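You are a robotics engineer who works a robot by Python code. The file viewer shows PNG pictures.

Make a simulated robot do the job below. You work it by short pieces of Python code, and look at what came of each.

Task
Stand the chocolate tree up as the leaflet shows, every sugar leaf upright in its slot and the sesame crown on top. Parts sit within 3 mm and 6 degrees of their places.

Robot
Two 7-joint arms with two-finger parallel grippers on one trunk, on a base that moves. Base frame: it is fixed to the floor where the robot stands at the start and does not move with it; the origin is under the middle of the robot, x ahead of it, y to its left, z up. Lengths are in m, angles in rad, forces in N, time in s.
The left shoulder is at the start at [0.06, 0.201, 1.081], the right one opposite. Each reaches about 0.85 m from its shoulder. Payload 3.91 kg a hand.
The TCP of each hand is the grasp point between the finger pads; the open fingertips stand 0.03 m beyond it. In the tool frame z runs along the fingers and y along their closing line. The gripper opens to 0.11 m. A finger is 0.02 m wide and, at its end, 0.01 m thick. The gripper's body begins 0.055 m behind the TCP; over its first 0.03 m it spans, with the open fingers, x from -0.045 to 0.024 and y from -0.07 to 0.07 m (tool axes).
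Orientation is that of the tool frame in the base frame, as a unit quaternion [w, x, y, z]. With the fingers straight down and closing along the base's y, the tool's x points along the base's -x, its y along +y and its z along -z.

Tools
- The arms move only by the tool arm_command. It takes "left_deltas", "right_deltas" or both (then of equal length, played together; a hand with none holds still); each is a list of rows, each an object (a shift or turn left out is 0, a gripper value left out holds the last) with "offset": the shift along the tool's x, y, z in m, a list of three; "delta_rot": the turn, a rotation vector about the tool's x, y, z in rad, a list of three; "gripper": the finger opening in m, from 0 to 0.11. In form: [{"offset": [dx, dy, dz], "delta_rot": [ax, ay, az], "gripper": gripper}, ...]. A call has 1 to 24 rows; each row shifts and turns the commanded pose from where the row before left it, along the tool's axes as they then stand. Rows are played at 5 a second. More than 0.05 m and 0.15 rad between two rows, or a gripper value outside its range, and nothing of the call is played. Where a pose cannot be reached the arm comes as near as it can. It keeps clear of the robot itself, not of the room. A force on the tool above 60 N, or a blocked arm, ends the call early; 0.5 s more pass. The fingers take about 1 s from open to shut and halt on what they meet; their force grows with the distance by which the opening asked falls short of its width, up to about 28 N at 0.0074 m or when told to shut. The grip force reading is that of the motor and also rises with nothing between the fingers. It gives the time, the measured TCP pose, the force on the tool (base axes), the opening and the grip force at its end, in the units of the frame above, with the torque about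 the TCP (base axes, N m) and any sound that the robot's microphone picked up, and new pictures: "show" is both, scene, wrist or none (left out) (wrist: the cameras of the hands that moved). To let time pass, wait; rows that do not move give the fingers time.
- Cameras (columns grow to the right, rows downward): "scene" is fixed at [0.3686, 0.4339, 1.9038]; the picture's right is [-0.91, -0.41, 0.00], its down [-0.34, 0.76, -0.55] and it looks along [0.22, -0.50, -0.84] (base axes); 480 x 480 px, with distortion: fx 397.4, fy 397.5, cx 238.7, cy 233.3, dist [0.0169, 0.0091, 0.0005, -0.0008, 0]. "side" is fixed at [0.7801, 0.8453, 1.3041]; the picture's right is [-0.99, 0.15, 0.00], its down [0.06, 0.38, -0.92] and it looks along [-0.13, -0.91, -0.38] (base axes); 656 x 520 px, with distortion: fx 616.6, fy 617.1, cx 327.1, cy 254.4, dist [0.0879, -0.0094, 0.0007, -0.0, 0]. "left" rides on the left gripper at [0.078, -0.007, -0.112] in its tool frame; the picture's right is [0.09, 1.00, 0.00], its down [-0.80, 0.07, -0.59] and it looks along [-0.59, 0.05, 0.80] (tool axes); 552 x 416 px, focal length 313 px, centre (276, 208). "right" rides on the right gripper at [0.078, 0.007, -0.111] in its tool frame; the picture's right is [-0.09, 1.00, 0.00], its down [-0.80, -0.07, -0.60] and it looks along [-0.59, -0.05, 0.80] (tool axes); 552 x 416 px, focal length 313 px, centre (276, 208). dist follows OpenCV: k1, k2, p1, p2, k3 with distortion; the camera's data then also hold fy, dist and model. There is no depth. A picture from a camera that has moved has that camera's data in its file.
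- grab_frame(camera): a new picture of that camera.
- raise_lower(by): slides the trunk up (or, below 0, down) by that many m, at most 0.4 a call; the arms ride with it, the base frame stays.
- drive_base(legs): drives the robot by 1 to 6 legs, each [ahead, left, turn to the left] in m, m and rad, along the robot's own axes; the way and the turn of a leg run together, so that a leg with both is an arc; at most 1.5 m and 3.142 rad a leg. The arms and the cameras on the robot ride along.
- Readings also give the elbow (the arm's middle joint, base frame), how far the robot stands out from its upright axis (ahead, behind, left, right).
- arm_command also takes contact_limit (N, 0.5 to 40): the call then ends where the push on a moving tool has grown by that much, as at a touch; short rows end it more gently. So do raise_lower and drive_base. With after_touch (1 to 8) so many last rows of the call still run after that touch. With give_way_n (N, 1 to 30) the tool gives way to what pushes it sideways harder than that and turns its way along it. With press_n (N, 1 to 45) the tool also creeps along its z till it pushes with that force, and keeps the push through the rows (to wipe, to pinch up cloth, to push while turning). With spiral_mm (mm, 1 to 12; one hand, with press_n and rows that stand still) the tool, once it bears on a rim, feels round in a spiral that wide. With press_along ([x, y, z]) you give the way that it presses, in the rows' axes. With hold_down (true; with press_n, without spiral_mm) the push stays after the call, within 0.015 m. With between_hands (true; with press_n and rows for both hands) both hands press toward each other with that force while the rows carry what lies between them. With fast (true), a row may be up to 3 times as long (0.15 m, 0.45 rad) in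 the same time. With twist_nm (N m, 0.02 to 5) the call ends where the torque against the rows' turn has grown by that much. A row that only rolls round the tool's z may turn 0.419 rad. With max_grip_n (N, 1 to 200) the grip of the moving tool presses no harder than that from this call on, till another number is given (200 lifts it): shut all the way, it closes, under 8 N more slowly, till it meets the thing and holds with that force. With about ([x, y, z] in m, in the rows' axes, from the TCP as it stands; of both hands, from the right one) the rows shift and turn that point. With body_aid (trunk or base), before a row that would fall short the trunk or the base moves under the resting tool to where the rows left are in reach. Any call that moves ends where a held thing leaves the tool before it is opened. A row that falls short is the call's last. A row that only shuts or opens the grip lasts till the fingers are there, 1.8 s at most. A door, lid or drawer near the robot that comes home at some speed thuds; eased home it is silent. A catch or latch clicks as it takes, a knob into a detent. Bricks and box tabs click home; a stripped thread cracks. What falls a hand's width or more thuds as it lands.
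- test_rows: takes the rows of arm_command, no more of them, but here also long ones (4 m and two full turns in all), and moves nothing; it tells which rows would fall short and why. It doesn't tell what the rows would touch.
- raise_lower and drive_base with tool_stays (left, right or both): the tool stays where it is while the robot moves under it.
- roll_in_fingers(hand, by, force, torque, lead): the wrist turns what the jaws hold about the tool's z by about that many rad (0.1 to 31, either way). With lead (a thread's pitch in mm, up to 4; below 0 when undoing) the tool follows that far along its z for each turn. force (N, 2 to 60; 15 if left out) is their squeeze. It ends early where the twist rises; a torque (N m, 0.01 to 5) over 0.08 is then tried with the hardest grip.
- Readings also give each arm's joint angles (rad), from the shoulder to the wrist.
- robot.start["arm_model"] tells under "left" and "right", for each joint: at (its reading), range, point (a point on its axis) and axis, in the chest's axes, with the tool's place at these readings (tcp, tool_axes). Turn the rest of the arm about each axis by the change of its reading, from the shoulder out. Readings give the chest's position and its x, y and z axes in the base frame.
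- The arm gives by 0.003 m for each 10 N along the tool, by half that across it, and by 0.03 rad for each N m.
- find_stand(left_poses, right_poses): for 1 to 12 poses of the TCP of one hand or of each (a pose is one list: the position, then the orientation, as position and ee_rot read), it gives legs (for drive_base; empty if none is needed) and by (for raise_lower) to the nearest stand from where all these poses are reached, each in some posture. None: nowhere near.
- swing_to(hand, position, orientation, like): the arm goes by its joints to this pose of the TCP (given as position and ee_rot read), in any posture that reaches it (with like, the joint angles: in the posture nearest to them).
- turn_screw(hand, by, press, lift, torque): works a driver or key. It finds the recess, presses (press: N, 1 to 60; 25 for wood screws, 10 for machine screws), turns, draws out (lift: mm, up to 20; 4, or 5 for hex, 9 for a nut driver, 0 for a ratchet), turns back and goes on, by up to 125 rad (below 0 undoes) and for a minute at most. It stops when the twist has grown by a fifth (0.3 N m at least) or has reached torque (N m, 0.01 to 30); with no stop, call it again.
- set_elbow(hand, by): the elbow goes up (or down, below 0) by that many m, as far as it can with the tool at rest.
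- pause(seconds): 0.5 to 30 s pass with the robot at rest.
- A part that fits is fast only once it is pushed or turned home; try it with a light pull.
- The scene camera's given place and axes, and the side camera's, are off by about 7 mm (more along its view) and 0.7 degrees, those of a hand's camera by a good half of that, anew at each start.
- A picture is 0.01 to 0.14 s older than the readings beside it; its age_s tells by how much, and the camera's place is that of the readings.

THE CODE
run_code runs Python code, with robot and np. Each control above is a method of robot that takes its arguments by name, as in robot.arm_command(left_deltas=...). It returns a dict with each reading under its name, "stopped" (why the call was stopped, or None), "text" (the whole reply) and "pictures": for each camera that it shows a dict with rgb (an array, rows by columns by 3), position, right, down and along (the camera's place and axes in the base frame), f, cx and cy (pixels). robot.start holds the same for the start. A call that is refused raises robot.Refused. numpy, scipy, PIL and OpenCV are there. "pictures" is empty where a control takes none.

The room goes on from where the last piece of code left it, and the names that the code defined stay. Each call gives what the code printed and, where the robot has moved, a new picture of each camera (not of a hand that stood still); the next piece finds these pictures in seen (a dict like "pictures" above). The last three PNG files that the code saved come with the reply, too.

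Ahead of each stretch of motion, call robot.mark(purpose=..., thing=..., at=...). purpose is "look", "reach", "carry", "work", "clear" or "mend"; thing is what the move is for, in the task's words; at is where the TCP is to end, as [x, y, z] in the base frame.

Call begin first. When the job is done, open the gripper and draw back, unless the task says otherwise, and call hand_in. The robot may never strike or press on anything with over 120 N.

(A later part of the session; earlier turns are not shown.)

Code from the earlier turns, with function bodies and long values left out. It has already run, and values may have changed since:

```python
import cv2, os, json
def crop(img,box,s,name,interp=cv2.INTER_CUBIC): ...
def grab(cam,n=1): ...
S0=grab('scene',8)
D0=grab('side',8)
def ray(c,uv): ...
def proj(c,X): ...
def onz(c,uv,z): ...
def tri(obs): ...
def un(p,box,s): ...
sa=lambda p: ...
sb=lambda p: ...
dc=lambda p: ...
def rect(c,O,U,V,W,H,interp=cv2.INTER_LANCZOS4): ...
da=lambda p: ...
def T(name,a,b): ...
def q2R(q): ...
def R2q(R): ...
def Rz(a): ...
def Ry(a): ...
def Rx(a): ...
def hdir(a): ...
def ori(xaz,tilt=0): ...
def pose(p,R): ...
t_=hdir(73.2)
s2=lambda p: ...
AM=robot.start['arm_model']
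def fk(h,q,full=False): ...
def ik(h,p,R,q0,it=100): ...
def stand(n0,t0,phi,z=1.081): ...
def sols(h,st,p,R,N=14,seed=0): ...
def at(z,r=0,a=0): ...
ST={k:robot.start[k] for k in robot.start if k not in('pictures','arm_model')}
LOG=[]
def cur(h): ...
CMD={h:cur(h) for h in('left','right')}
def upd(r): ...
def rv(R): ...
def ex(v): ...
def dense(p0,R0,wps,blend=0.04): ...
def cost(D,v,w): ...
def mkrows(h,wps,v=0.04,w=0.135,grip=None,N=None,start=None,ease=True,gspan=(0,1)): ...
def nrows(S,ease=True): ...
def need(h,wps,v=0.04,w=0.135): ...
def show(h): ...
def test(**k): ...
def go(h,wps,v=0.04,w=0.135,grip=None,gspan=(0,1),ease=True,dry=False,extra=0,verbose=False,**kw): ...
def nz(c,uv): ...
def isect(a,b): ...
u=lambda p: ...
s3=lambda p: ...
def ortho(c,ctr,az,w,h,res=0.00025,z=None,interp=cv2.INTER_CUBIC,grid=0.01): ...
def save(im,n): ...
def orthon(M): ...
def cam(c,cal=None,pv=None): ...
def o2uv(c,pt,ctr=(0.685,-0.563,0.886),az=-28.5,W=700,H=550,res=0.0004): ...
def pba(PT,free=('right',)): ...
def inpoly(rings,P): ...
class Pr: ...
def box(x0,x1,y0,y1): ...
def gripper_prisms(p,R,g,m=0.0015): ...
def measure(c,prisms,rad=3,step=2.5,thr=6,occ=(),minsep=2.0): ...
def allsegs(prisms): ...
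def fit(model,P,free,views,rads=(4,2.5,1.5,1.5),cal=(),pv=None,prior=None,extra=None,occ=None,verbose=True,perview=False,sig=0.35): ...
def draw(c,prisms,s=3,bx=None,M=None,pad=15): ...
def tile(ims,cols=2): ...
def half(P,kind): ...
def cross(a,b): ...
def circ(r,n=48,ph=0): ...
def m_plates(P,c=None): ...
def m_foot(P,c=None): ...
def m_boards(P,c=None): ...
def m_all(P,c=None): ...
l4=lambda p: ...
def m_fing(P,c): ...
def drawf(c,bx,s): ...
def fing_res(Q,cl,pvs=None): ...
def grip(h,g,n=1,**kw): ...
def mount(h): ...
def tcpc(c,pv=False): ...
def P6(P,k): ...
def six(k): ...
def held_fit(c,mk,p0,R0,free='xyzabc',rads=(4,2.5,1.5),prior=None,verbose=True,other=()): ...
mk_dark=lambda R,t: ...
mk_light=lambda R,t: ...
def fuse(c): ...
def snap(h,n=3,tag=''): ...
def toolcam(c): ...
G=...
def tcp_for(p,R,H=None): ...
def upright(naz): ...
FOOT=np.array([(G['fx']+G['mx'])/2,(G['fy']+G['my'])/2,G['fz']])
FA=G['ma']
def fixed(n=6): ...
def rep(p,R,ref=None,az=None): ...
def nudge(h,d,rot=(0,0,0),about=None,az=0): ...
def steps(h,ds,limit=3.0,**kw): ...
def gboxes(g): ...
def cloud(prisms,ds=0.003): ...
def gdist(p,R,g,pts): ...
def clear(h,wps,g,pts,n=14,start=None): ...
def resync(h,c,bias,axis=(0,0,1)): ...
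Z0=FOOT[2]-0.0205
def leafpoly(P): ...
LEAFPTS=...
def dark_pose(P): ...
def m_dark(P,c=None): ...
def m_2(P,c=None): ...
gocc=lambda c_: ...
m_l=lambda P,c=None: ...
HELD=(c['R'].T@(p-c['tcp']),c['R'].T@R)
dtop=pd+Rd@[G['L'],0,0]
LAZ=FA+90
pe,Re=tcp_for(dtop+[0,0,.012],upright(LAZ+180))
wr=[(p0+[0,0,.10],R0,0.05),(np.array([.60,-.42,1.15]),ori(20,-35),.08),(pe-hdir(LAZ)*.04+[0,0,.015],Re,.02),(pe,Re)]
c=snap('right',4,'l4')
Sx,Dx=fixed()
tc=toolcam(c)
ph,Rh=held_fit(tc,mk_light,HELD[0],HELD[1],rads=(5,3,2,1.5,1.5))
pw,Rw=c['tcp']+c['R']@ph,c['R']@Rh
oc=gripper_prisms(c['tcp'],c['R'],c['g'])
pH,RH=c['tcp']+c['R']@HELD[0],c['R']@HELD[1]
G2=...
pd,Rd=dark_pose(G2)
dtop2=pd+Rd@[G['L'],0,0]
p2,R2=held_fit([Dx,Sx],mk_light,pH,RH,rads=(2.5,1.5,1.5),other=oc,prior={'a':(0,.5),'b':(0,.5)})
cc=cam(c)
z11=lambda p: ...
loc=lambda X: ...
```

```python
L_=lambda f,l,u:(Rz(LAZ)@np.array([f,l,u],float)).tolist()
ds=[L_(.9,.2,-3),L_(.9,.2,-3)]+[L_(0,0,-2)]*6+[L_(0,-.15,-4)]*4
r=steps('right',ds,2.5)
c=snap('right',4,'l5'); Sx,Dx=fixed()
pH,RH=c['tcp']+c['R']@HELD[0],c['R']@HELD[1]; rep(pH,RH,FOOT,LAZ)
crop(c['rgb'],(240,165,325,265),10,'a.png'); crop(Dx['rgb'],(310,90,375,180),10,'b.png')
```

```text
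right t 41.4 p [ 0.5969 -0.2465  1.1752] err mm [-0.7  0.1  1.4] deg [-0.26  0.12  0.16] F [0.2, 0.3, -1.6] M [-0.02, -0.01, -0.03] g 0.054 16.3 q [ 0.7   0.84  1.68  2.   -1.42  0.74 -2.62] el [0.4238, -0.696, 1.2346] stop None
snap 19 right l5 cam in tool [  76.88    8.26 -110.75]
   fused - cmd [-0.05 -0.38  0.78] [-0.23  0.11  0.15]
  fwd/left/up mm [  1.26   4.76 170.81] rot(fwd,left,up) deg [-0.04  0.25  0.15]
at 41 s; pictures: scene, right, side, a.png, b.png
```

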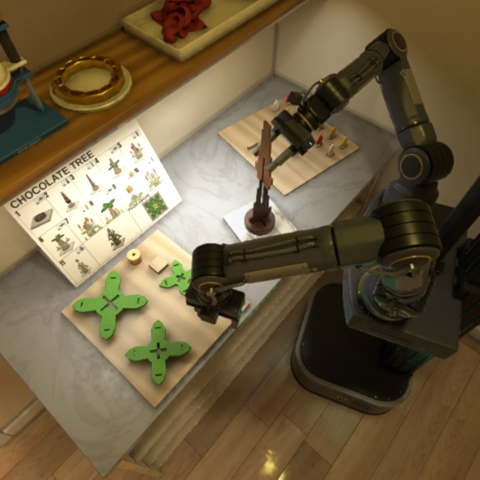

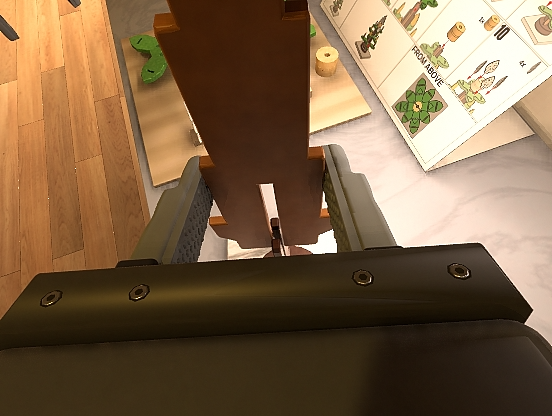

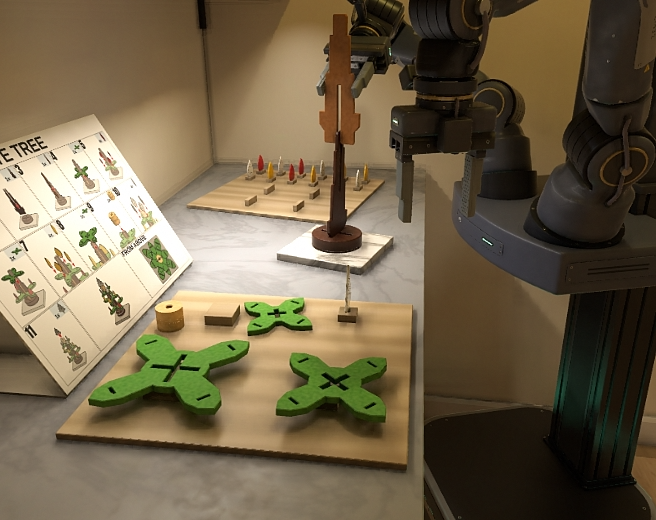

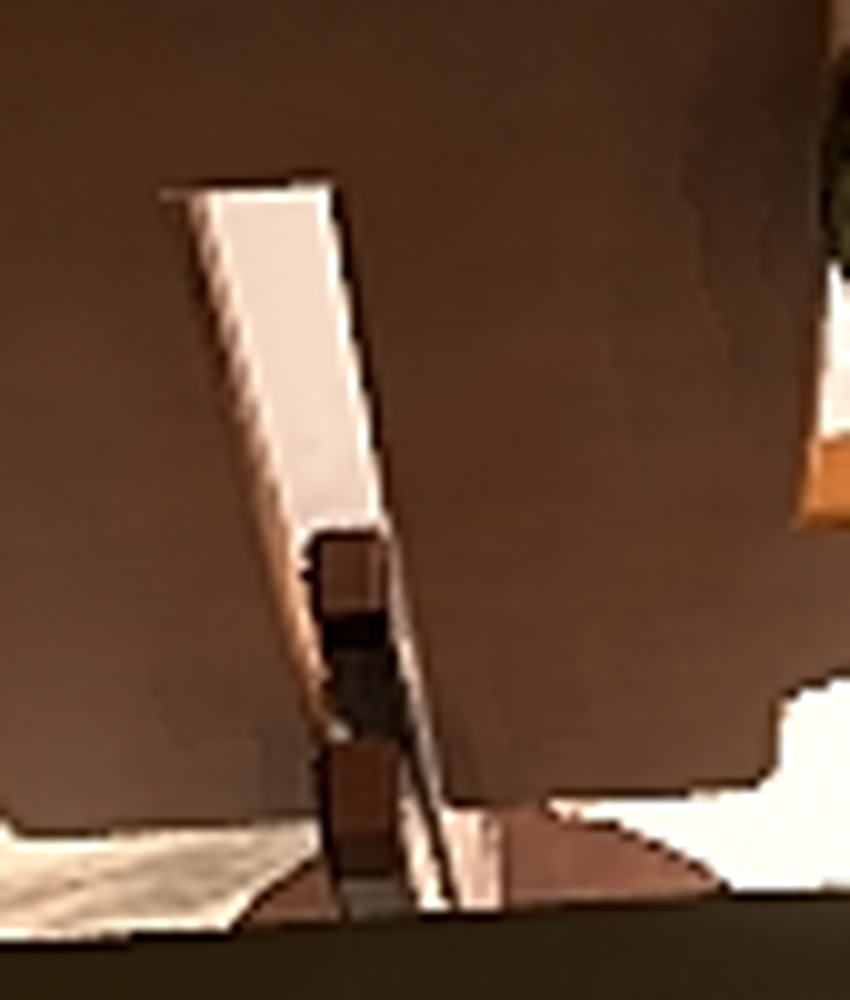

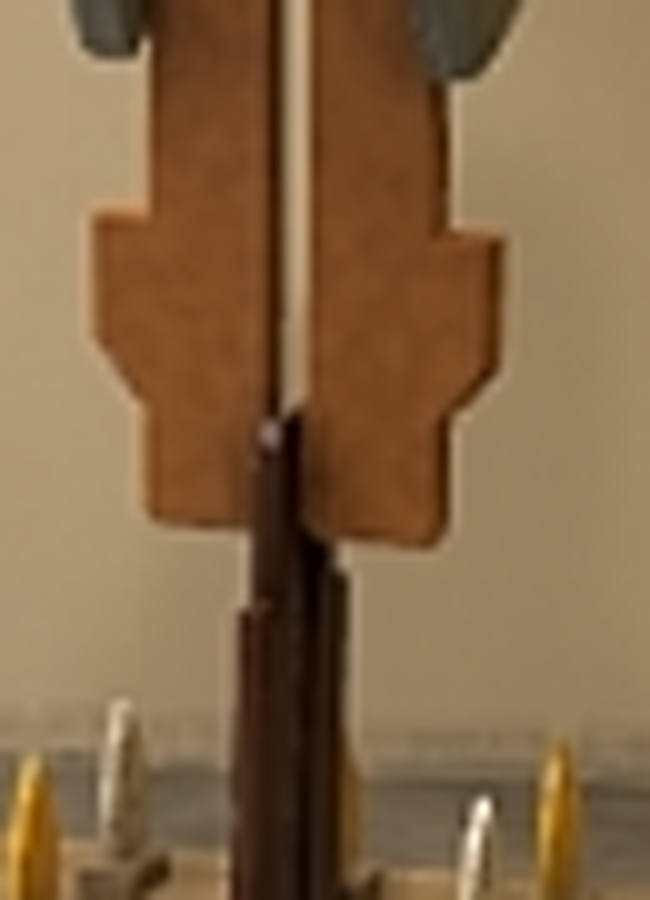

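```python
ds=[L_(-.03,-.33,-12)]*6+[L_(0,-.08,-3)]*9+[L_(-.1,-.3,-12)]*5+[L_(0,0,-3)]*2
print(np.sum(ds,0))
r=steps('right',ds,3.5)
c=snap('right',4,'l6'); Sx,Dx=fixed()
pH,RH=c['tcp']+c['R']@HELD[0],c['R']@HELD[1]; rep(pH,RH,FOOT,LAZ)
crop(c['rgb'],(190,100,360,265),5,'a.png'); crop(Dx['rgb'],(295,105,385,260),6,'b.png')
```

```text
[   3.1374   -2.8739 -165.    ]
right t 49.2 p [ 0.6003 -0.2492  1.0076] err mm [-0.4  0.2 -1.2] deg [-0.16  0.06  0.04] F [-0.8, -0.1, -0.7] M [-0.02, -0.03, 0.01] g 0.054 16.4 q [ 0.74  1.15  1.32  2.2  -2.15  0.61 -2.28] el [0.4616, -0.7045, 1.1394] stop None
snap 20 right l6 cam in tool [  78.9     5.59 -111.53]
   fused - cmd [-0.96  0.58 -0.83] [-0.2   0.07  0.13]
  fwd/left/up mm [0.97 1.82 4.21] rot(fwd,left,up) deg [-0.05  0.2   0.13]
at 49 s; pictures: scene, right, side, a.png, b.png
```

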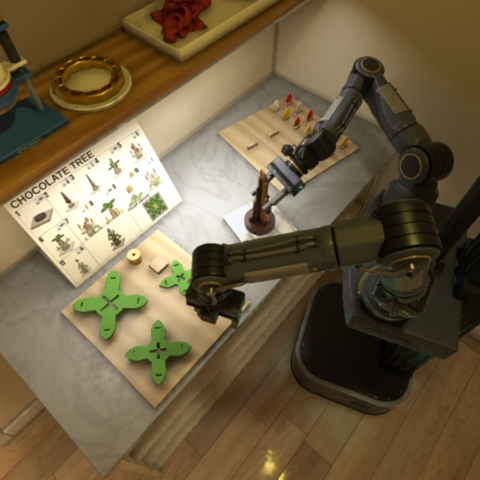

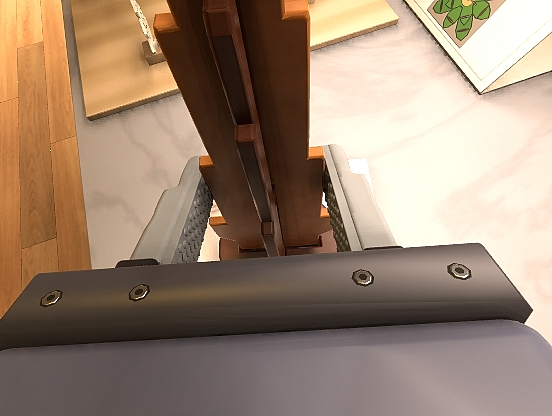

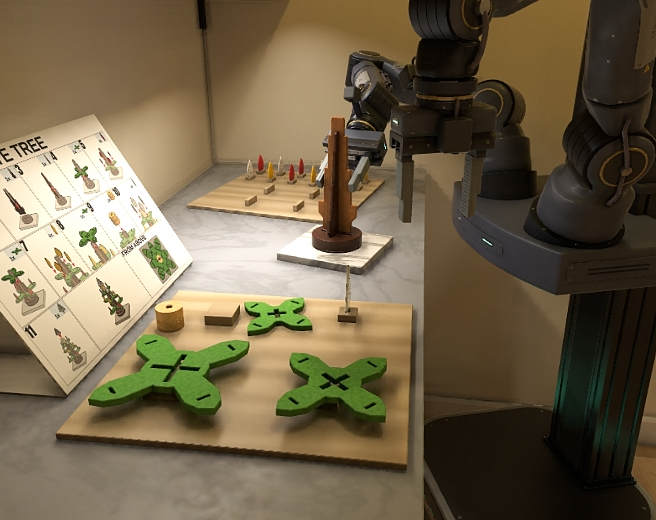

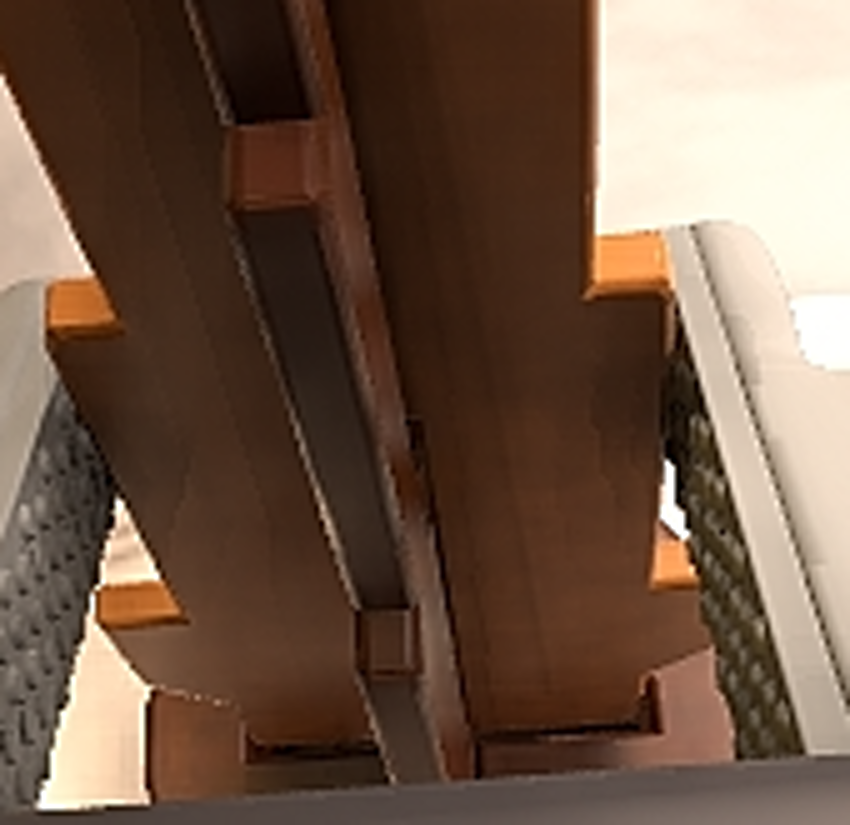

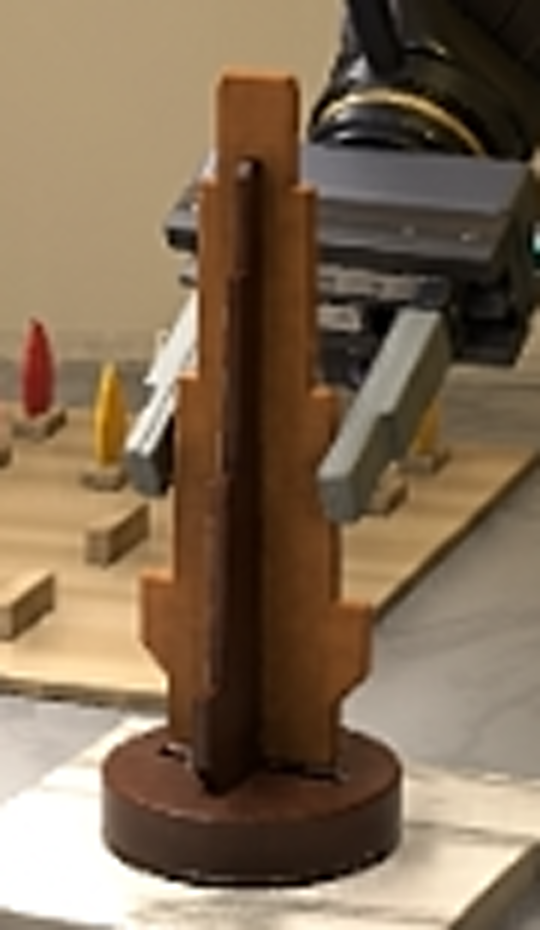

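```python
ds=[L_(-.15,-.5,-1.3)]*2+[L_(0,0,-1.6)]*3+[L_(0,0,-3.2)]*4+[L_(0,0,-1.2)]*7
r=steps('right',ds,3.5)
c=snap('right',4,'l7'); Sx,Dx=fixed()
pH,RH=c['tcp']+c['R']@HELD[0],c['R']@HELD[1]; rep(pH,RH,FOOT,LAZ)
crop(Dx['rgb'],(295,105,385,260),6,'b.png')
```

```text
right t 52.8 p [ 0.6011 -0.2503  0.9848] err mm [-0.3 -0.1  4.6] deg [-0.07  0.11  0.09] F [0.2, 0.2, -0.5] M [0.07, 0.01, 0.03] g 0.054 16.3 q [ 0.76  1.24  1.28  2.2  -2.25  0.63 -2.28] el [0.4638, -0.7048, 1.1119] stop stopped in row 15 (right hand): the force on the tool changed by as much as was asked; the commanded pose now lies on the row's line, as far along as the tool got
time_s: 52.8
stopped in row 15 (right hand): the force on the tool changed by as much as was asked; the commanded pose now lies on the row's line, as far along as the tool got
snap 21 right l7 cam in tool [  77.49    6.92 -110.65]
   fused - cmd [-0.26 -0.09  4.14] [-0.1   0.15  0.11]
  fwd/left/up mm [  0.57   0.08 -19.41] rot(fwd,left,up) deg [0.07 0.17 0.11]
at 53 s; pictures: scene, right, side, b.png
```

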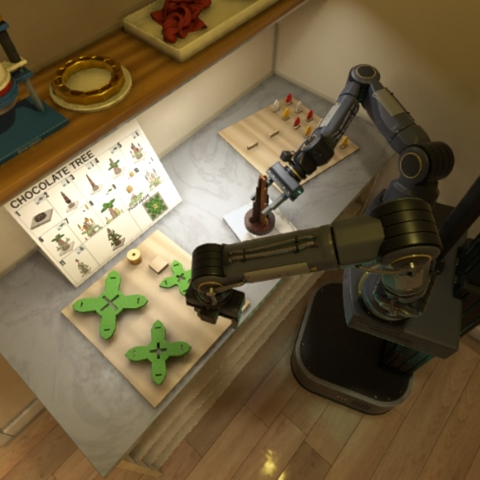

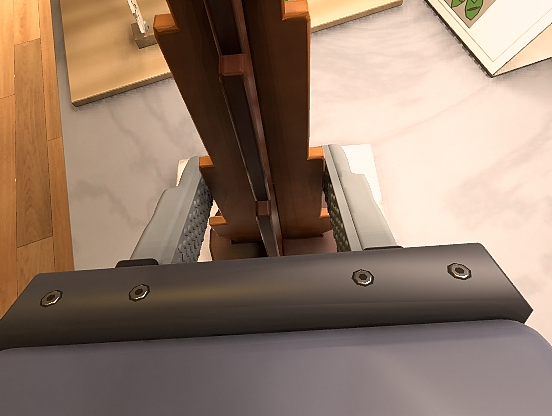

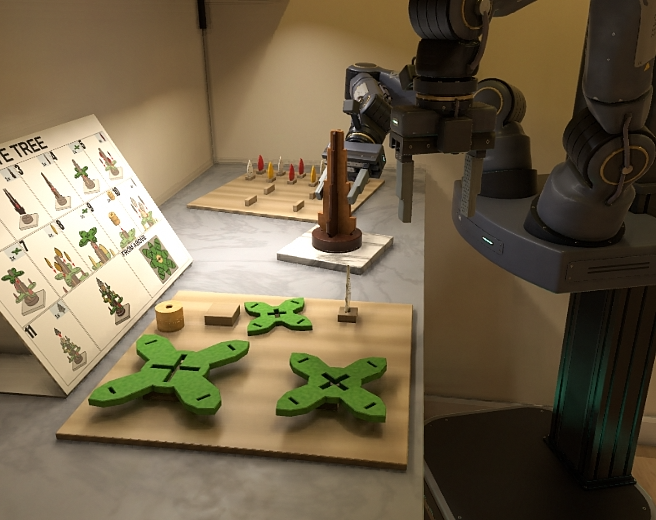

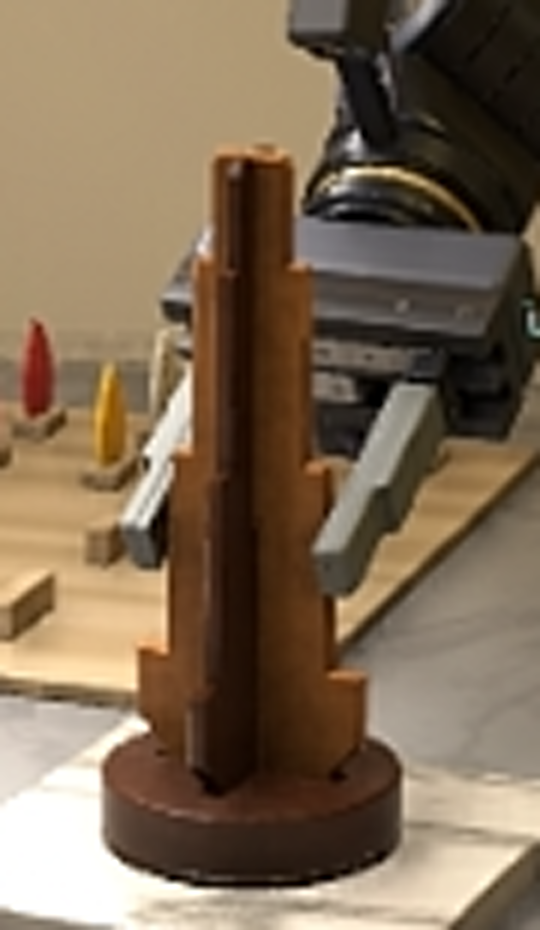

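```python
resync('right',c,np.array([0,0,-.0005]))
p0,R0=CMD['right']
back=p0-hdir(LAZ)*.075+[0,0,.025]; Rb=R0@Ry(-6)
def trunk(p,R):  # R: frame with z up, x along the light half
    return mk_dark(R@upright(180),p)+mk_light(R@upright(270),p)
TR0=trunk(np.r_[FOOT[:2],Z0],Rz(FA)); obs=cloud(TR0+m_foot(G))
clear('right',[(back,Rb)],.074,obs); go('right',[(back,Rb)],dry=True)
robot.mark(purpose='clear',thing='light trunk half',at=back.tolist())
grip('right',.074)
go('right',[(back,Rb)],v=.025); c=snap('right',4,'l8'); Sx,Dx=fixed()
G.update(Tx=0.,Ty=0.,Tz=-.0195,Ta=0.,Tb=0.,Tc=0.,Tl=0.)
def trunk_pose(P):
    F=np.array([P['fx'],P['fy'],P['fz']]); A=Rz(P['ma'])
    return F+A@[P['Tx'],P['Ty'],P['Tz']], A@ex(np.radians([P['Ta'],P['Tb'],P['Tc']]))
def m_trunk(P,c=None):
    p,R=trunk_pose(P); return mk_dark(R@upright(180),p)+mk_light(R@upright(270),p+[0,0,P['Tl']])+m_foot(P)
G1=fit(lambda P,c:m_trunk(P)+m_boards(P),G,six('T')+['Tl'],[c,Dx,Sx],rads=(4,2.5,1.5),pv=(.0005,.0008),prior={'Tx':(0,.001),'Ty':(0,.001),'Tc':(0,1)})
save(tile([draw(c,m_trunk(G1),800),draw(Dx,m_trunk(G1),5.3,bx=(300,115,380,265))]),'a.png')
```

```text
clear mm [ 9  9  9 10 10 13 18 22 27 33 37 39 42 45] worst box 8
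4 rows
every row is in reach
right t 53.5 p [ 0.6006 -0.2491  0.9852] err mm [-0.8  1.1  0.3] deg [-0.13  0.3   0.29] F [0.1, 1.4, -0.4] M [0.02, 0.01, 0.0] g 0.0739 0.0 q [ 0.75  1.24  1.28  2.2  -2.25  0.63 -2.28] el [0.4633, -0.7068, 1.1138] stop None
right t 54.9 p [ 0.5595 -0.3128  1.0094] err mm [-0.7  0.1 -0.5] deg [0.11 0.26 0.14] F [1.1, 0.6, -1.4] M [-0.01, 0.03, -0.02] g 0.0739 0.1 q [ 0.96  0.92  1.38  2.34 -1.88  0.49 -2.43] el [0.3888, -0.7447, 1.1992] stop None
snap 22 right l8 cam in tool [  79.53    6.48 -109.59]
   fused - cmd [-0.21  0.98 -0.38] [0.05 0.26 0.1 ]
Tx=-0.0000(0.0002) Ty=0.0002(0.0003) Tz=-0.0207(0.0017) Ta=-0.1923(0.1559) Tb=0.0737(0.0661) Tc=-0.0025(0.1362) Tl=0.0017(0.0017)
  view 22 624 med 0.3 (array([ 0.18, -0.7 , -0.34]), array([-0.019,  0.035, -0.004]))
  view side 956 med 0.18 (array([-0.,  0., -0.]), array([ 0., -0., -0.]))
  view scene 427 med 0.22 (array([ 0.,  0., -0.]), array([ 0., -0.,  0.]))
at 55 s; pictures: scene, right, side, a.png
```

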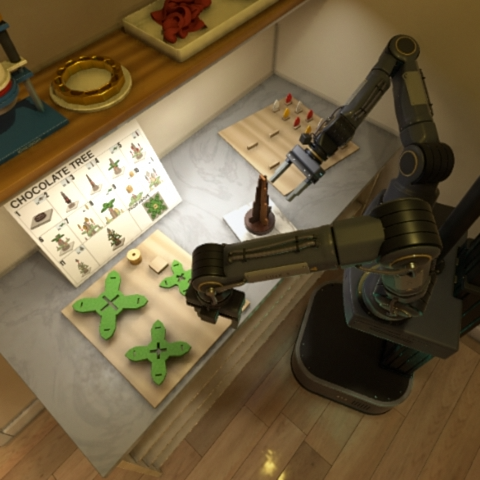

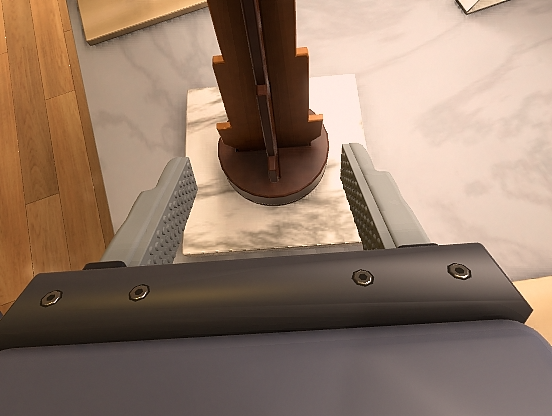

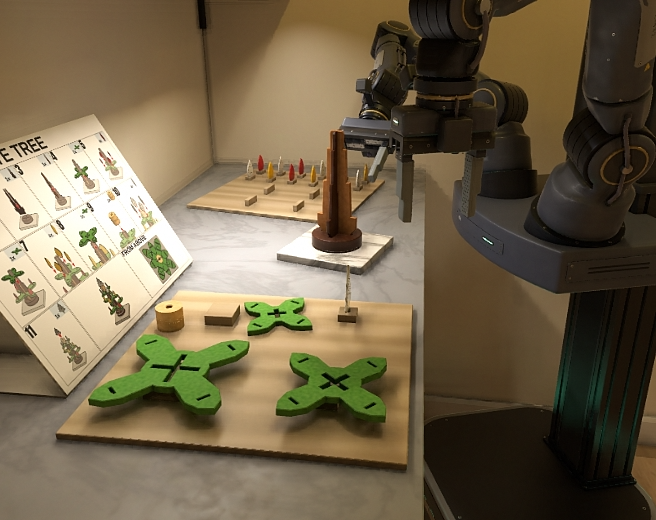

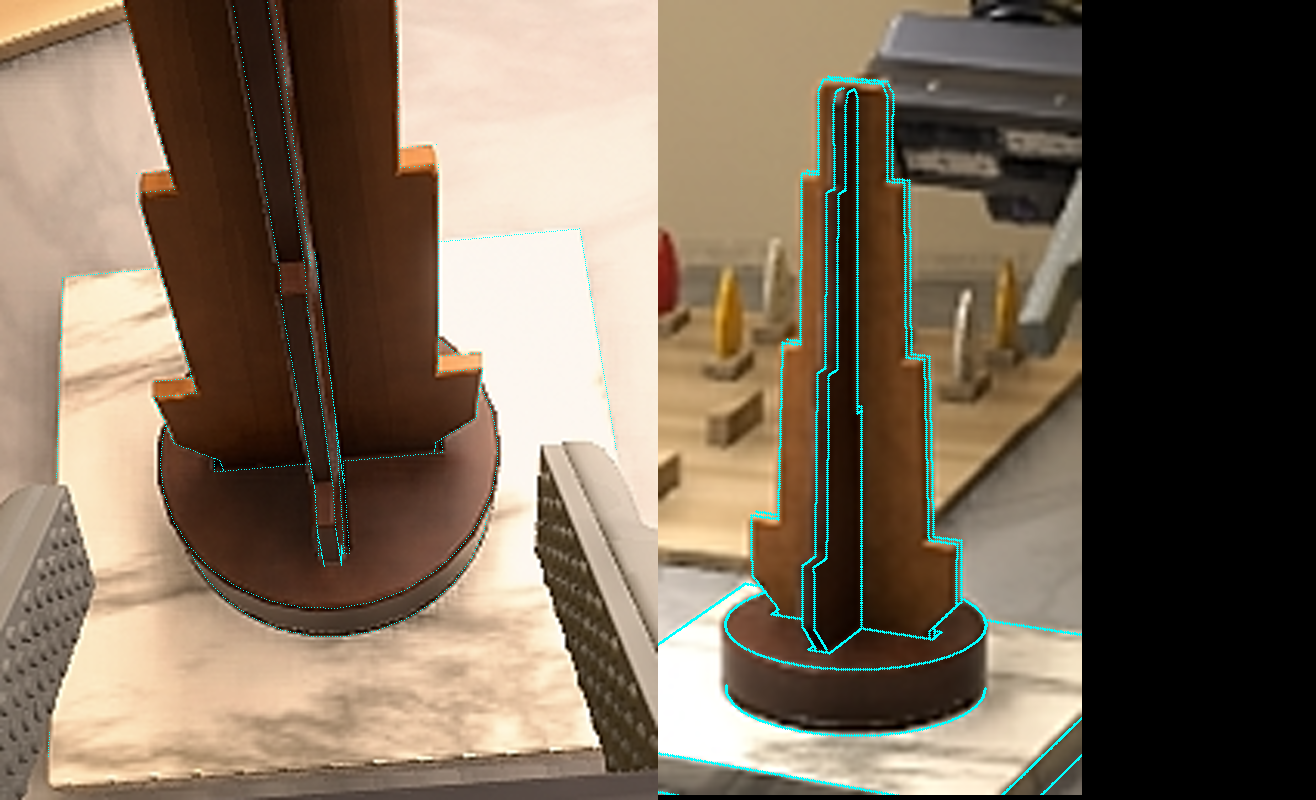

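```python
for k in six('T'): G[k]=G1[k]
G['Tz']=-.0195
def chest(): return np.array(ST['chest position']),Rz(np.degrees(ST['robot x, y, heading'][2]))
def simq(h,wps,q0=None,start=None,pr=True):
    c0,Rc=chest(); q=np.array(q0 if q0 is not None else ST[h+'_joint angles']); D=dense(*(start or CMD[h]),wps)[::4]; out=[]
    for p,R,_ in D:
        q,e=ik(h,Rc.T@(p-c0),Rc.T@R,q,30); el=c0+Rc@fk(h,q,True)[2][3]; out.append((q,el,e))
    if pr:
        rg=np.array(AM[h]['range'])
        print(' elbow t',np.round([o[1]@t_ for o in out[::3]],2),'\n z',np.round([o[1][2] for o in out[::3]],2),'\n end q',np.round(q,2),'min margin',round(min(np.minimum(o[0]-rg[:,0],rg[:,1]-o[0]).min() for o in out),2),'err',round(max(o[2] for o in out),4))
    return q
simq('right',[LOG[22]['cmd']],LOG[21]['q'],LOG[21]['cmd']); print(LOG[22]['q'])
simq('right',[LOG[20]['cmd']],LOG[18]['q'],LOG[18]['cmd']); print(LOG[20]['q'])
wr=[(np.array([.655,-.585,1.02]),ori(61.5,0))]
simq('right',wr)
ims=[ortho(LOG[10],[.683,.241,.892],-59+90,.19,.19,res=.00025),ortho(cam(D0),[.87,.182,.892],28,.24,.24,res=.0003),ortho(cam(D0),[.683,.241,.892],31,.19,.19,res=.00025),ortho(cam(LOG[4]),[.738,.03,.875],-44,.16,.16,res=.0002)]
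ims[0]=ortho(cam(LOG[10]),[.683,.241,.892],31,.19,.19,res=.00025)
save(tile(ims),'a.png')
```

```text
elbow t [-0.54 -0.56 -0.57 -0.58 -0.59 -0.6 ] 
 z [1.11 1.12 1.14 1.16 1.18 1.2 ] 
 end q [ 0.96  0.92  1.38  2.34 -1.88  0.49 -2.44] min margin 0.31 err 0.0003
[0.955, 0.916, 1.381, 2.34, -1.876, 0.49, -2.428]
 elbow t [-0.54 -0.54 -0.55 -0.55 -0.54 -0.54] 
 z [1.24 1.23 1.22 1.2  1.17 1.13] 
 end q [ 0.75  1.17  1.33  2.2  -2.16  0.62 -2.29] min margin 0.33 err 0.0001
[0.735, 1.152, 1.325, 2.203, -2.155, 0.613, -2.276]
 elbow t [-0.6  -0.63 -0.57 -0.58 -0.53 -0.56] 
 z [1.2  1.18 0.97 1.   0.96 1.01] 
 end q [ 0.92  1.52  2.07  1.64 -1.73  1.99 -2.97] min margin 0.02 err 0.1156
at 55 s; pictures: a.png
```

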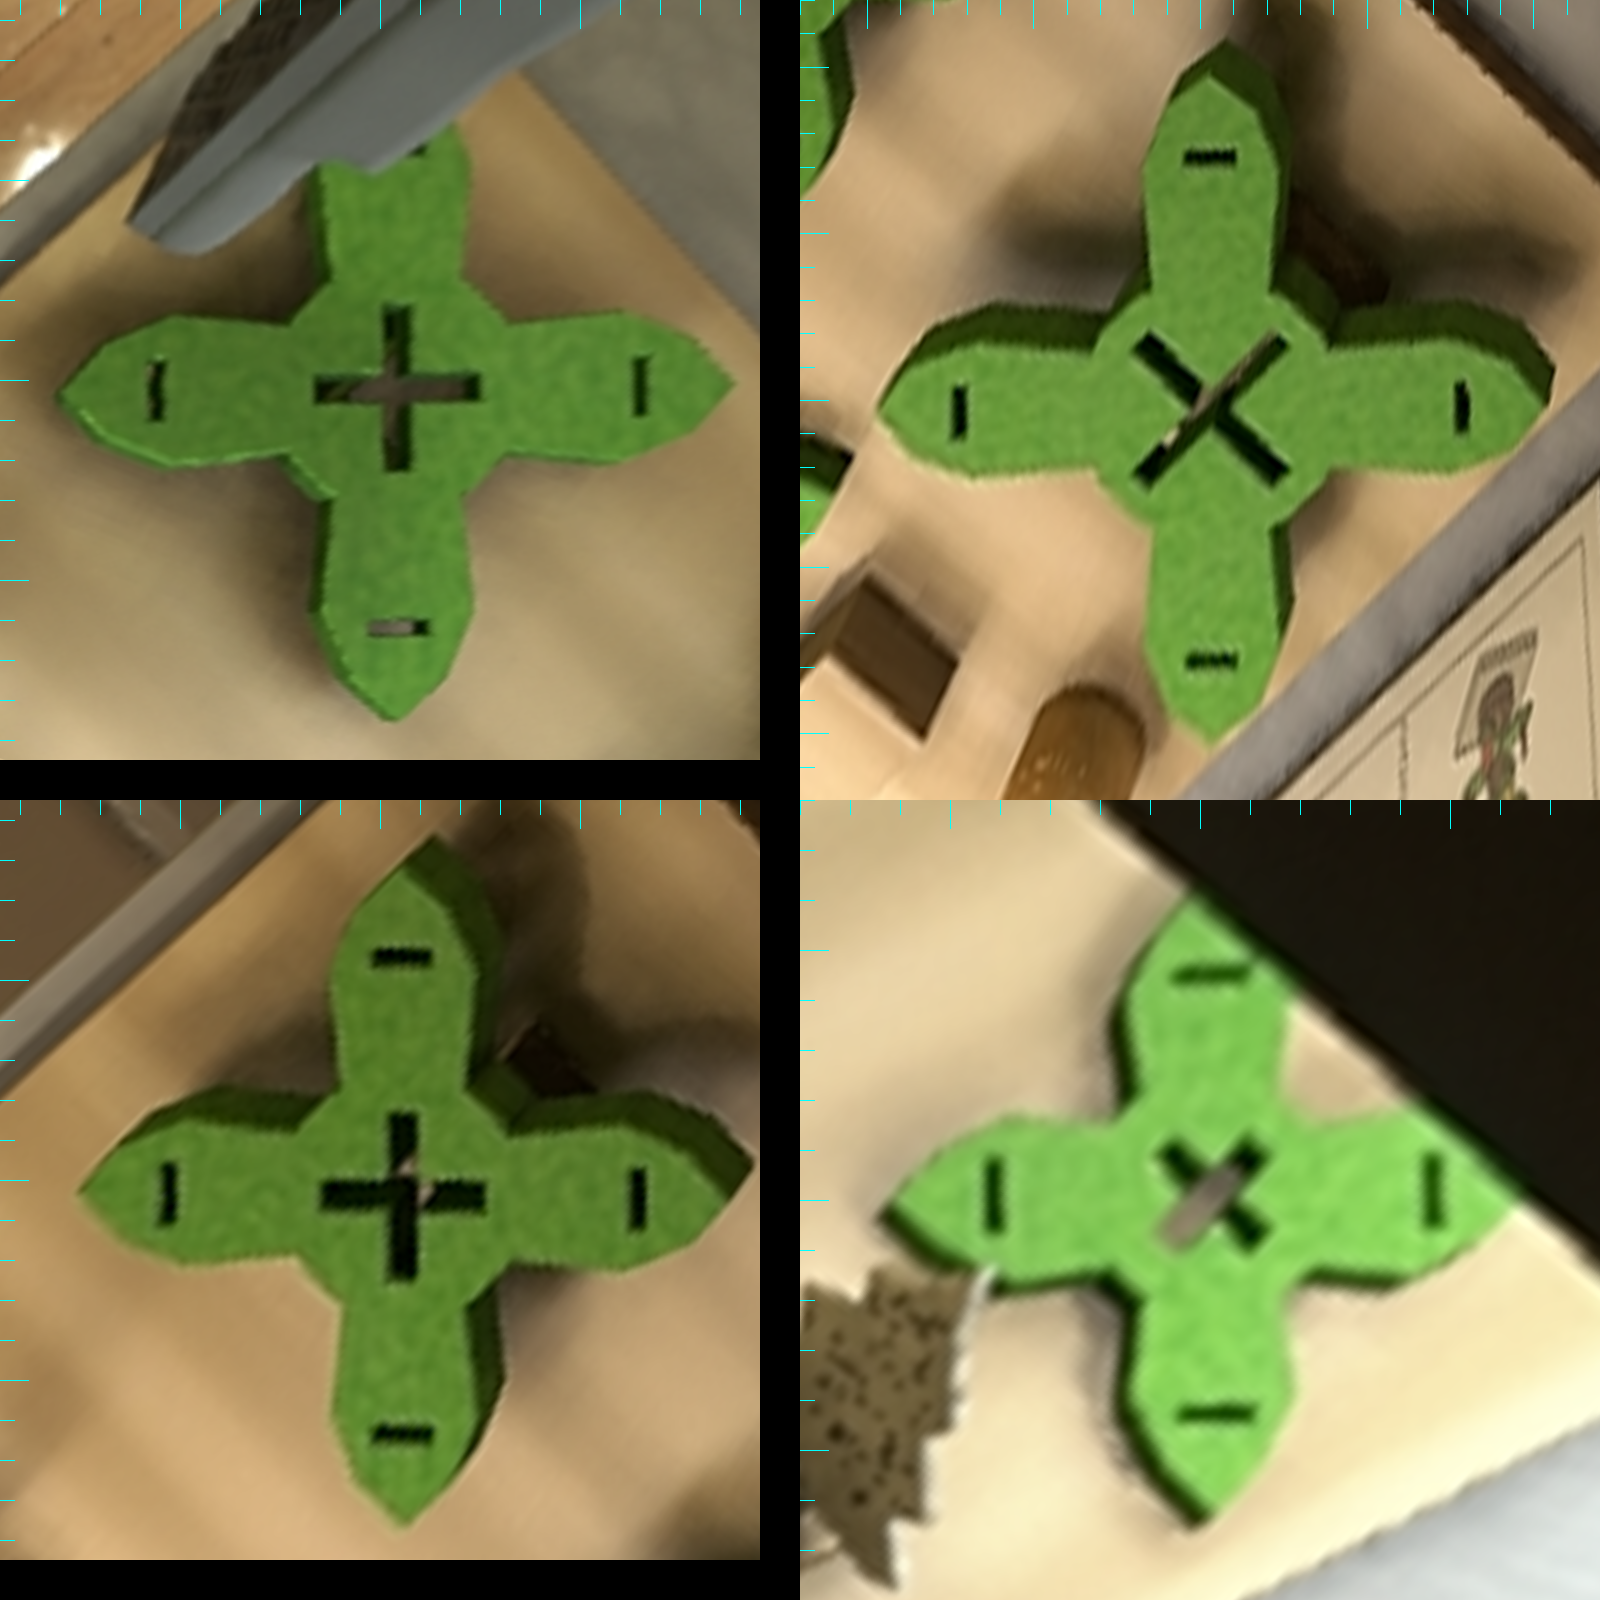

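```python
def tierpoly(P,k):
    Rr,rh,w0,rm,wm,r2,w2=[P[k+s] for s in('R','rh','w0','rm','wm','r2','w2')]
    r0=np.sqrt(rh*rh-w0*w0); arm=[(r0,-w0),(rm,-wm),(r2,-w2),(Rr,0),(r2,w2),(rm,wm),(r0,w0),(rh*.7071,rh*.7071)]
    rot=lambda pts,a:(np.array(pts)@Rz(a)[:2,:2].T).tolist()
    out=sum([rot(arm,90*i) for i in range(4)],[])
    rs=P[k+'rs']; sl=[rot(box(rs-P['sw'],rs+P['sw'],-P['sh'],P['sh']),90*i) for i in range(4)]
    return [out,rot(cross(P[k+'ca'],P['cb']),0 if k=='M' else 45)]+sl
G.update(sw=.0018,sh=.0077,cb=.0036,tt=.008,
 BR=.100,Brh=.040,Bw0=.0178,Brm=.072,Bwm=.0205,Br2=.090,Bw2=.013,Brs=.0755,Bca=.030,Bx=.8735,By=.1808,Bz=.893,Ba=28.3,
 MR=.082,Mrh=.031,Mw0=.016,Mrm=.056,Mwm=.0185,Mr2=.072,Mw2=.011,Mrs=.0595,Mca=.0207,Mx=.6885,My=.2405,Mz=.893,Ma=31.3,
 SR=.064,Srh=.024,Sw0=.0145,Srm=.039,Swm=.017,Sr2=.054,Sw2=.0095,Srs=.044,Sca=.0137,Sx=.7395,Sy=.0285,Sz=.8746,Sa=-44)
def mk_tier(k,P=None): return lambda R,t:[Pr(tierpoly(P or G,k),-(P or G)['tt'],0,R,t)]
def m_tiers(P,c=None,ks='BMS'): return sum([mk_tier(k,P)(Rz(P[k+'a']),[P[k+'x'],P[k+'y'],P[k+'z']]) for k in ks],[])
VT=[LOG[4],LOG[10],S0,D0]
G=fit(m_tiers,G,[k+s for k in 'BMS' for s in 'xyza'],VT,rads=(3,2),pv=(.0005,.0008))
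tshape=[k+s for k in 'BMS' for s in('R','rh','w0','wm','w2','rs','ca')]+['sw','sh','cb','tt']
G=fit(m_tiers,G,[k+s for k in 'BMS' for s in 'xyza']+tshape,VT,rads=(2,1.5),pv=(.0005,.0008))
save(tile([draw(c_,m_tiers(G),750) for c_ in VT]),'a.png')
RB=ori(G['Ba'],-35); pB=np.array([G['Bx'],G['By'],.905])-hdir(G['Ba'])*.075
pre=pB-.1*RB[:,2]
hi=(FOOT+[0,0,.225]-hdir(FA+45)*.075,ori(FA+45,-35)); lo=(hi[0]-[0,0,.175],hi[1])
for nm,wl in (('inc',[(pre,RB)]),('inc-tilt first',[(np.array([.62,.15,1.05]),ori(300,-35)),(pre,RB)]),('dec',[(np.array([.62,.15,1.08]),ori(150,0)),(pre,RB)])):
    print(nm); q=simq('left',wl+[(pB,RB)]); q=simq('left',[(pB+[0,0,.1],RB),hi,lo],q,(pB,RB))
```

```text
Bx=0.8741(0.0001) By=0.1819(0.0004) Bz=0.8924(0.0003) Ba=28.3870(0.0924) Mx=0.6897(0.0001) My=0.2407(0.0003) Mz=0.8922(0.0002) Ma=30.7988(0.1194) Sx=0.7419(0.0003) Sy=0.0290(0.0005) Sz=0.8755(0.0003) Sa=-43.5159(0.3101)
  view 4 106 med 0.31 (array([ 0.64, -0.11,  0.51]), array([-0.002, -0.04 , -0.006]))
  view 10 276 med 0.43 (array([ 1.33, -0.25, -0.01]), array([-0.012, -0.033, -0.027]))
  view scene 191 med 0.56 (array([ 0., -0.,  0.]), array([-0., -0.,  0.]))
  view side 584 med 0.19 (array([-0.,  0., -0.]), array([ 0.,  0., -0.]))
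Bx=0.8742(0.0001) By=0.1811(0.0004) Bz=0.8920(0.0003) Ba=28.3914(0.0875) Mx=0.6895(0.0001) My=0.2402(0.0003) Mz=0.8919(0.0002) Ma=30.7497(0.1217) Sx=0.7423(0.0002) Sy=0.0293(0.0005) Sz=0.8757(0.0003) Sa=-43.4454(0.2777) BR=0.1009(0.0004) Brh=0.0404(0.0003) Bw0=0.0176(0.0003) Bwm=0.0206(0.0003) Bw2=0.0134(0.0003) Brs=0.0754(0.0003) Bca=0.0300(0.0006) MR=0.0828(0.0006) Mrh=0.0315(0.0004) Mw0=0.0158(0.0002) Mwm=0.0188(0.0002) Mw2=0.0110(0.0004) Mrs=0.0597(0.0002) Mca=0.0207(0.0004) SR=0.0643(0.0011) Srh=0.0243(0.0006) Sw0=0.0135(0.0006) Swm=0.0168(0.0006) Sw2=0.0099(0.0007) Srs=0.0438(0.0004) Sca=0.0141(0.0007) sw=0.0023(0.0001) sh=0.0079(0.0002) cb=0.0037(0.0001) tt=0.0081(0.0001)
  view 4 106 med 0.21 (array([0.97, 0.14, 0.86]), array([ 0.02 , -0.062, -0.012]))
  view 10 277 med 0.39 (array([ 1.07, -0.74, -0.26]), array([-0.025, -0.017, -0.039]))
  view scene 209 med 0.53 (array([ 0., -0.,  0.]), array([-0., -0., -0.]))
  view side 595 med 0.14 (array([-0.,  0., -0.]), array([ 0.,  0., -0.]))
inc
 elbow t [0.11 0.12 0.12 0.11 0.09 0.06 0.06 0.07 0.08 0.09 0.09] 
 z [1.39 1.39 1.38 1.37 1.36 1.32 1.31 1.3  1.28 1.27 1.25] 
 end q [-0.16  1.08 -0.82  1.2   0.55  0.36  2.98] min margin 0.02 err 0.0001
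 elbow t [ 0.09  0.09  0.08  0.08  0.07  0.06  0.   -0.07 -0.16 -0.25 -0.32 -0.33 -0.34 -0.34 -0.34 -0.35] 
 z [1.25 1.26 1.27 1.28 1.28 1.29 1.34 1.37 1.36 1.32 1.22 1.2  1.19 1.17 1.15 1.14] 
 end q [-1.81  1.75 -1.52  2.16  1.58  0.91  2.88] min margin 0.02 err 0.0003
inc-tilt first
 elbow t [0.11 0.12 0.13 0.15 0.16 0.17 0.16 0.14 0.13 0.09 0.04 0.04 0.05 0.06 0.07 0.08] 
 z [1.39 1.38 1.38 1.37 1.36 1.35 1.36 1.36 1.36 1.35 1.31 1.3  1.29 1.27 1.26 1.24] 
 end q [-0.21  1.13 -0.95  1.2   0.8   0.41  2.82] min margin 0.18 err 0.0002
 elbow t [ 0.08  0.07  0.07  0.06  0.06  0.05 -0.01 -0.08 -0.16 -0.25 -0.32 -0.33 -0.33 -0.34 -0.34 -0.35] 
 z [1.24 1.25 1.26 1.27 1.27 1.28 1.33 1.37 1.36 1.32 1.22 1.2  1.19 1.17 1.16 1.14] 
 end q [-1.81  1.75 -1.51  2.16  1.57  0.91  2.88] min margin 0.02 err 0.0003
dec
 elbow t [0.11 0.12 0.13 0.14 0.14 0.15 0.15 0.15 0.15 0.16 0.18 0.18 0.19 0.19 0.2  0.2 ] 
 z [1.39 1.39 1.38 1.38 1.37 1.36 1.36 1.35 1.34 1.33 1.32 1.31 1.3  1.28 1.27 1.25] 
 end q [ 0.26  0.93  0.03  1.2  -1.02  0.47 -2.25] min margin 0.69 err 0.0002
 elbow t [0.2  0.2  0.2  0.2  0.2  0.19 0.16 0.13 0.1  0.08 0.06 0.06 0.05 0.04 0.03 0.01] 
 z [1.25 1.26 1.27 1.27 1.28 1.29 1.34 1.37 1.39 1.4  1.4  1.4  1.4  1.39 1.38 1.37] 
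 end q [-0.63  0.72  0.18  2.16 -1.54  0.83 -0.93] min margin 0.49 err 0.0003
at 55 s; pictures: a.png
```

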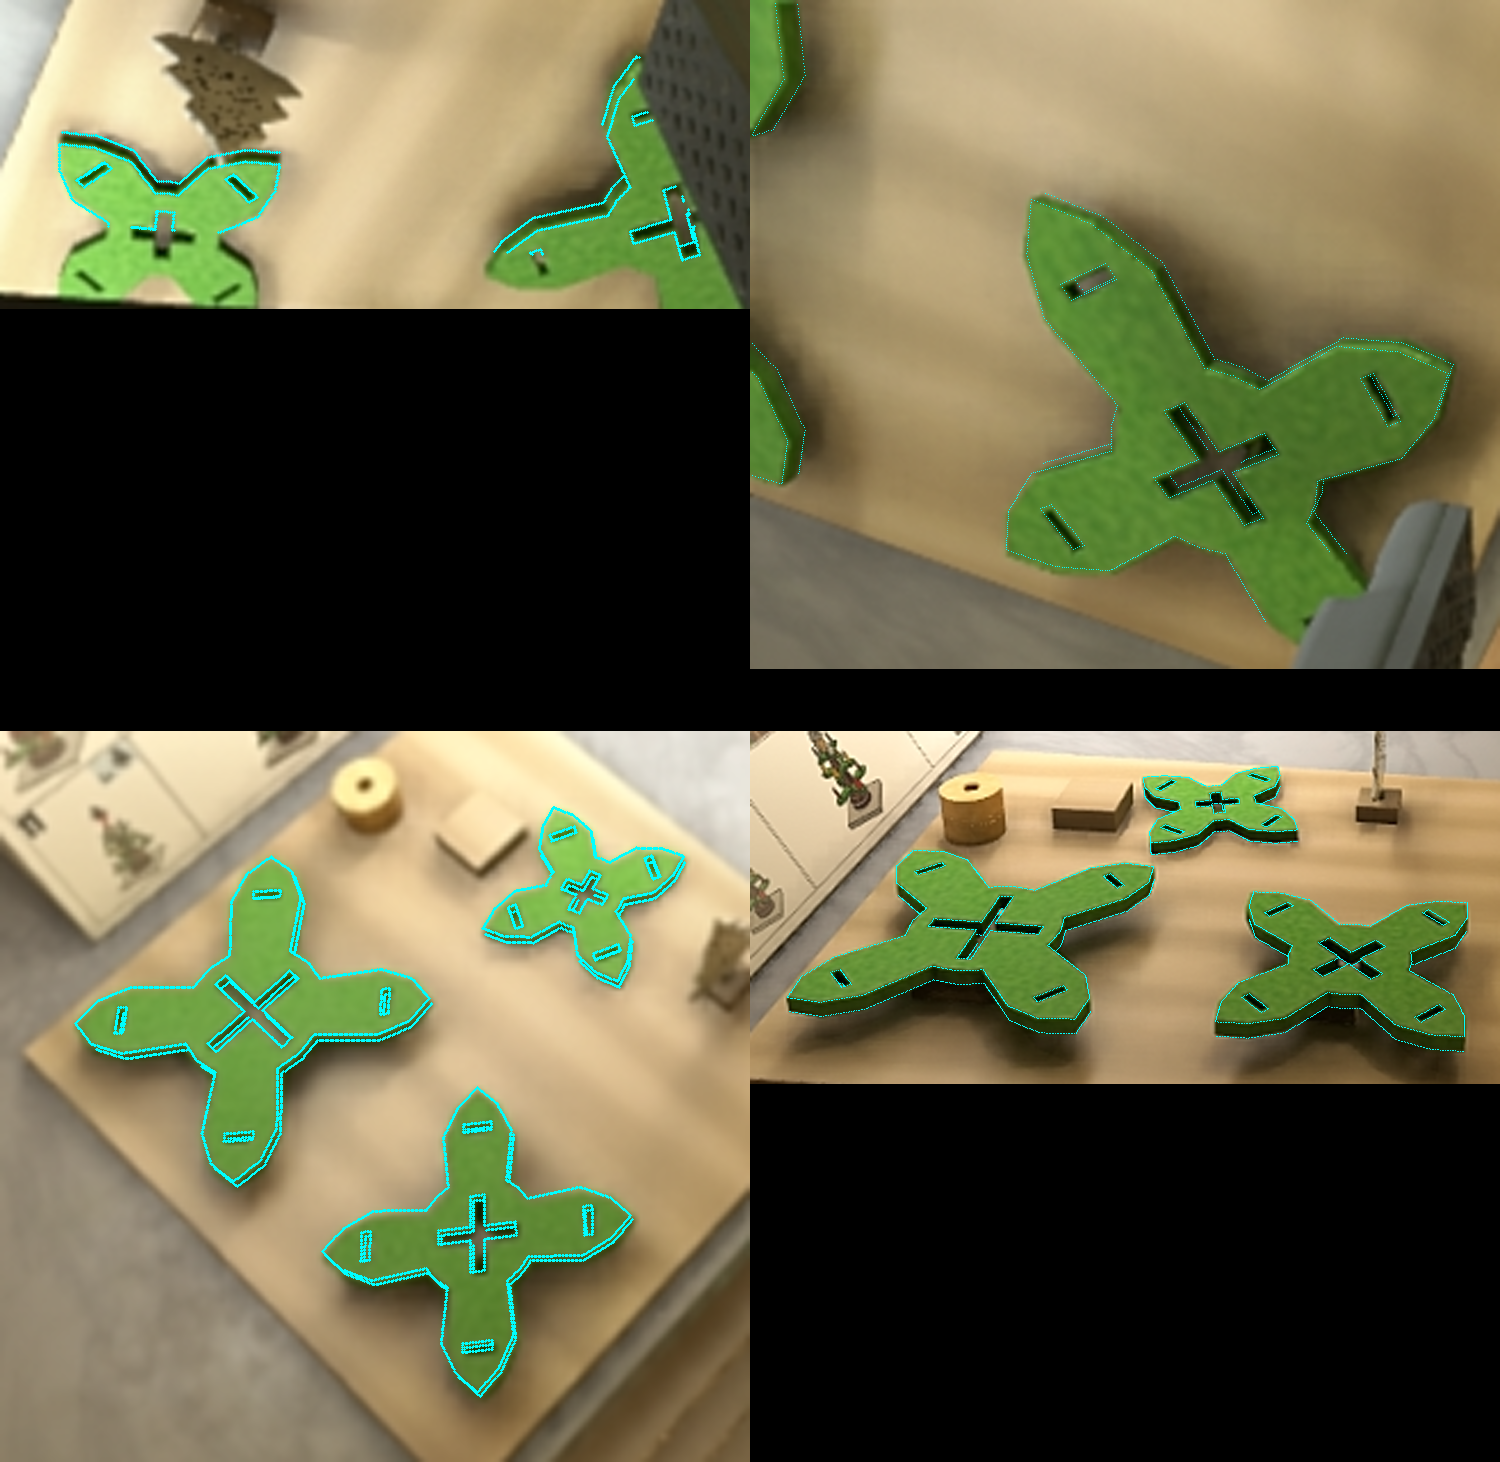

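```python
LA=G['ba']  # leaf rows' direction
RL=ori(LA+270,-35)
red1=np.array([.5394+.005,-.6484,.905]); pre_r=red1-.11*RL[:,2]; print(pre_r)
for nm,w in (('a',[(np.array([.57,-.42,1.03]),ori(-10,-35),.08),(np.array([.58,-.52,1.02]),ori(290,-25),.08),(pre_r,RL)]),
             ('b',[(np.array([.56,-.40,1.03]),ori(10,-55),.08),(np.array([.58,-.50,1.02]),ori(-55,-45),.08),(pre_r,RL)]),
             ('c',[(np.array([.60,-.42,1.04]),ori(20,-20),.08),(np.array([.60,-.52,1.02]),ori(290,-10),.08),(pre_r,RL)])):
    print(nm,need('right',w)); q=simq('right',w); clear('right',w,.074,np.r_[obs,LEAFPTS])
```

```text
[ 0.5744 -0.5929  0.9951]
a 25
 elbow t [-0.6  -0.6  -0.59 -0.58 -0.56 -0.55 -0.55 -0.54 -0.54 -0.55 -0.54 -0.54 -0.54 -0.54 -0.54 -0.54] 
 z [1.2  1.21 1.23 1.25 1.27 1.29 1.29 1.29 1.29 1.29 1.29 1.29 1.28 1.28 1.27 1.27] 
 end q [ 0.66  0.74  0.93  1.74 -1.22  1.8  -0.34] min margin 0.21 err 0.0003
clear mm [ 44  44  49  61  84  99 109 114 121 114 101  89  78  69] worst box 8
b 25
 elbow t [-0.6  -0.61 -0.61 -0.61 -0.6  -0.59 -0.57 -0.55 -0.54 -0.53 -0.53 -0.53 -0.53 -0.54 -0.55 -0.56] 
 z [1.2  1.19 1.19 1.19 1.2  1.21 1.23 1.23 1.24 1.23 1.23 1.22 1.22 1.22 1.22 1.22] 
 end q [ 0.78  0.9   1.18  1.74 -1.35  1.99 -0.28] min margin 0.02 err 0.0003
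clear mm [ 46  48  57  75  98 114 117 113 110 101  96  85  77  69] worst box 8
c 27
 elbow t [-0.6  -0.6  -0.59 -0.58 -0.57 -0.57 -0.56 -0.55 -0.54 -0.54 -0.53 -0.53 -0.52 -0.51 -0.51 -0.5 ] 
 z [1.2  1.24 1.26 1.28 1.29 1.3  1.31 1.32 1.32 1.33 1.33 1.33 1.32 1.32 1.32 1.31] 
 end q [ 0.49  0.63  0.65  1.74 -1.09  1.64 -0.41] min margin 0.31 err 0.0003
clear mm [ 44  48  63  89 108 123 127 132 132 121 108  94  81  69] worst box 8
at 55 s; pictures: none, as the robot has not moved
```

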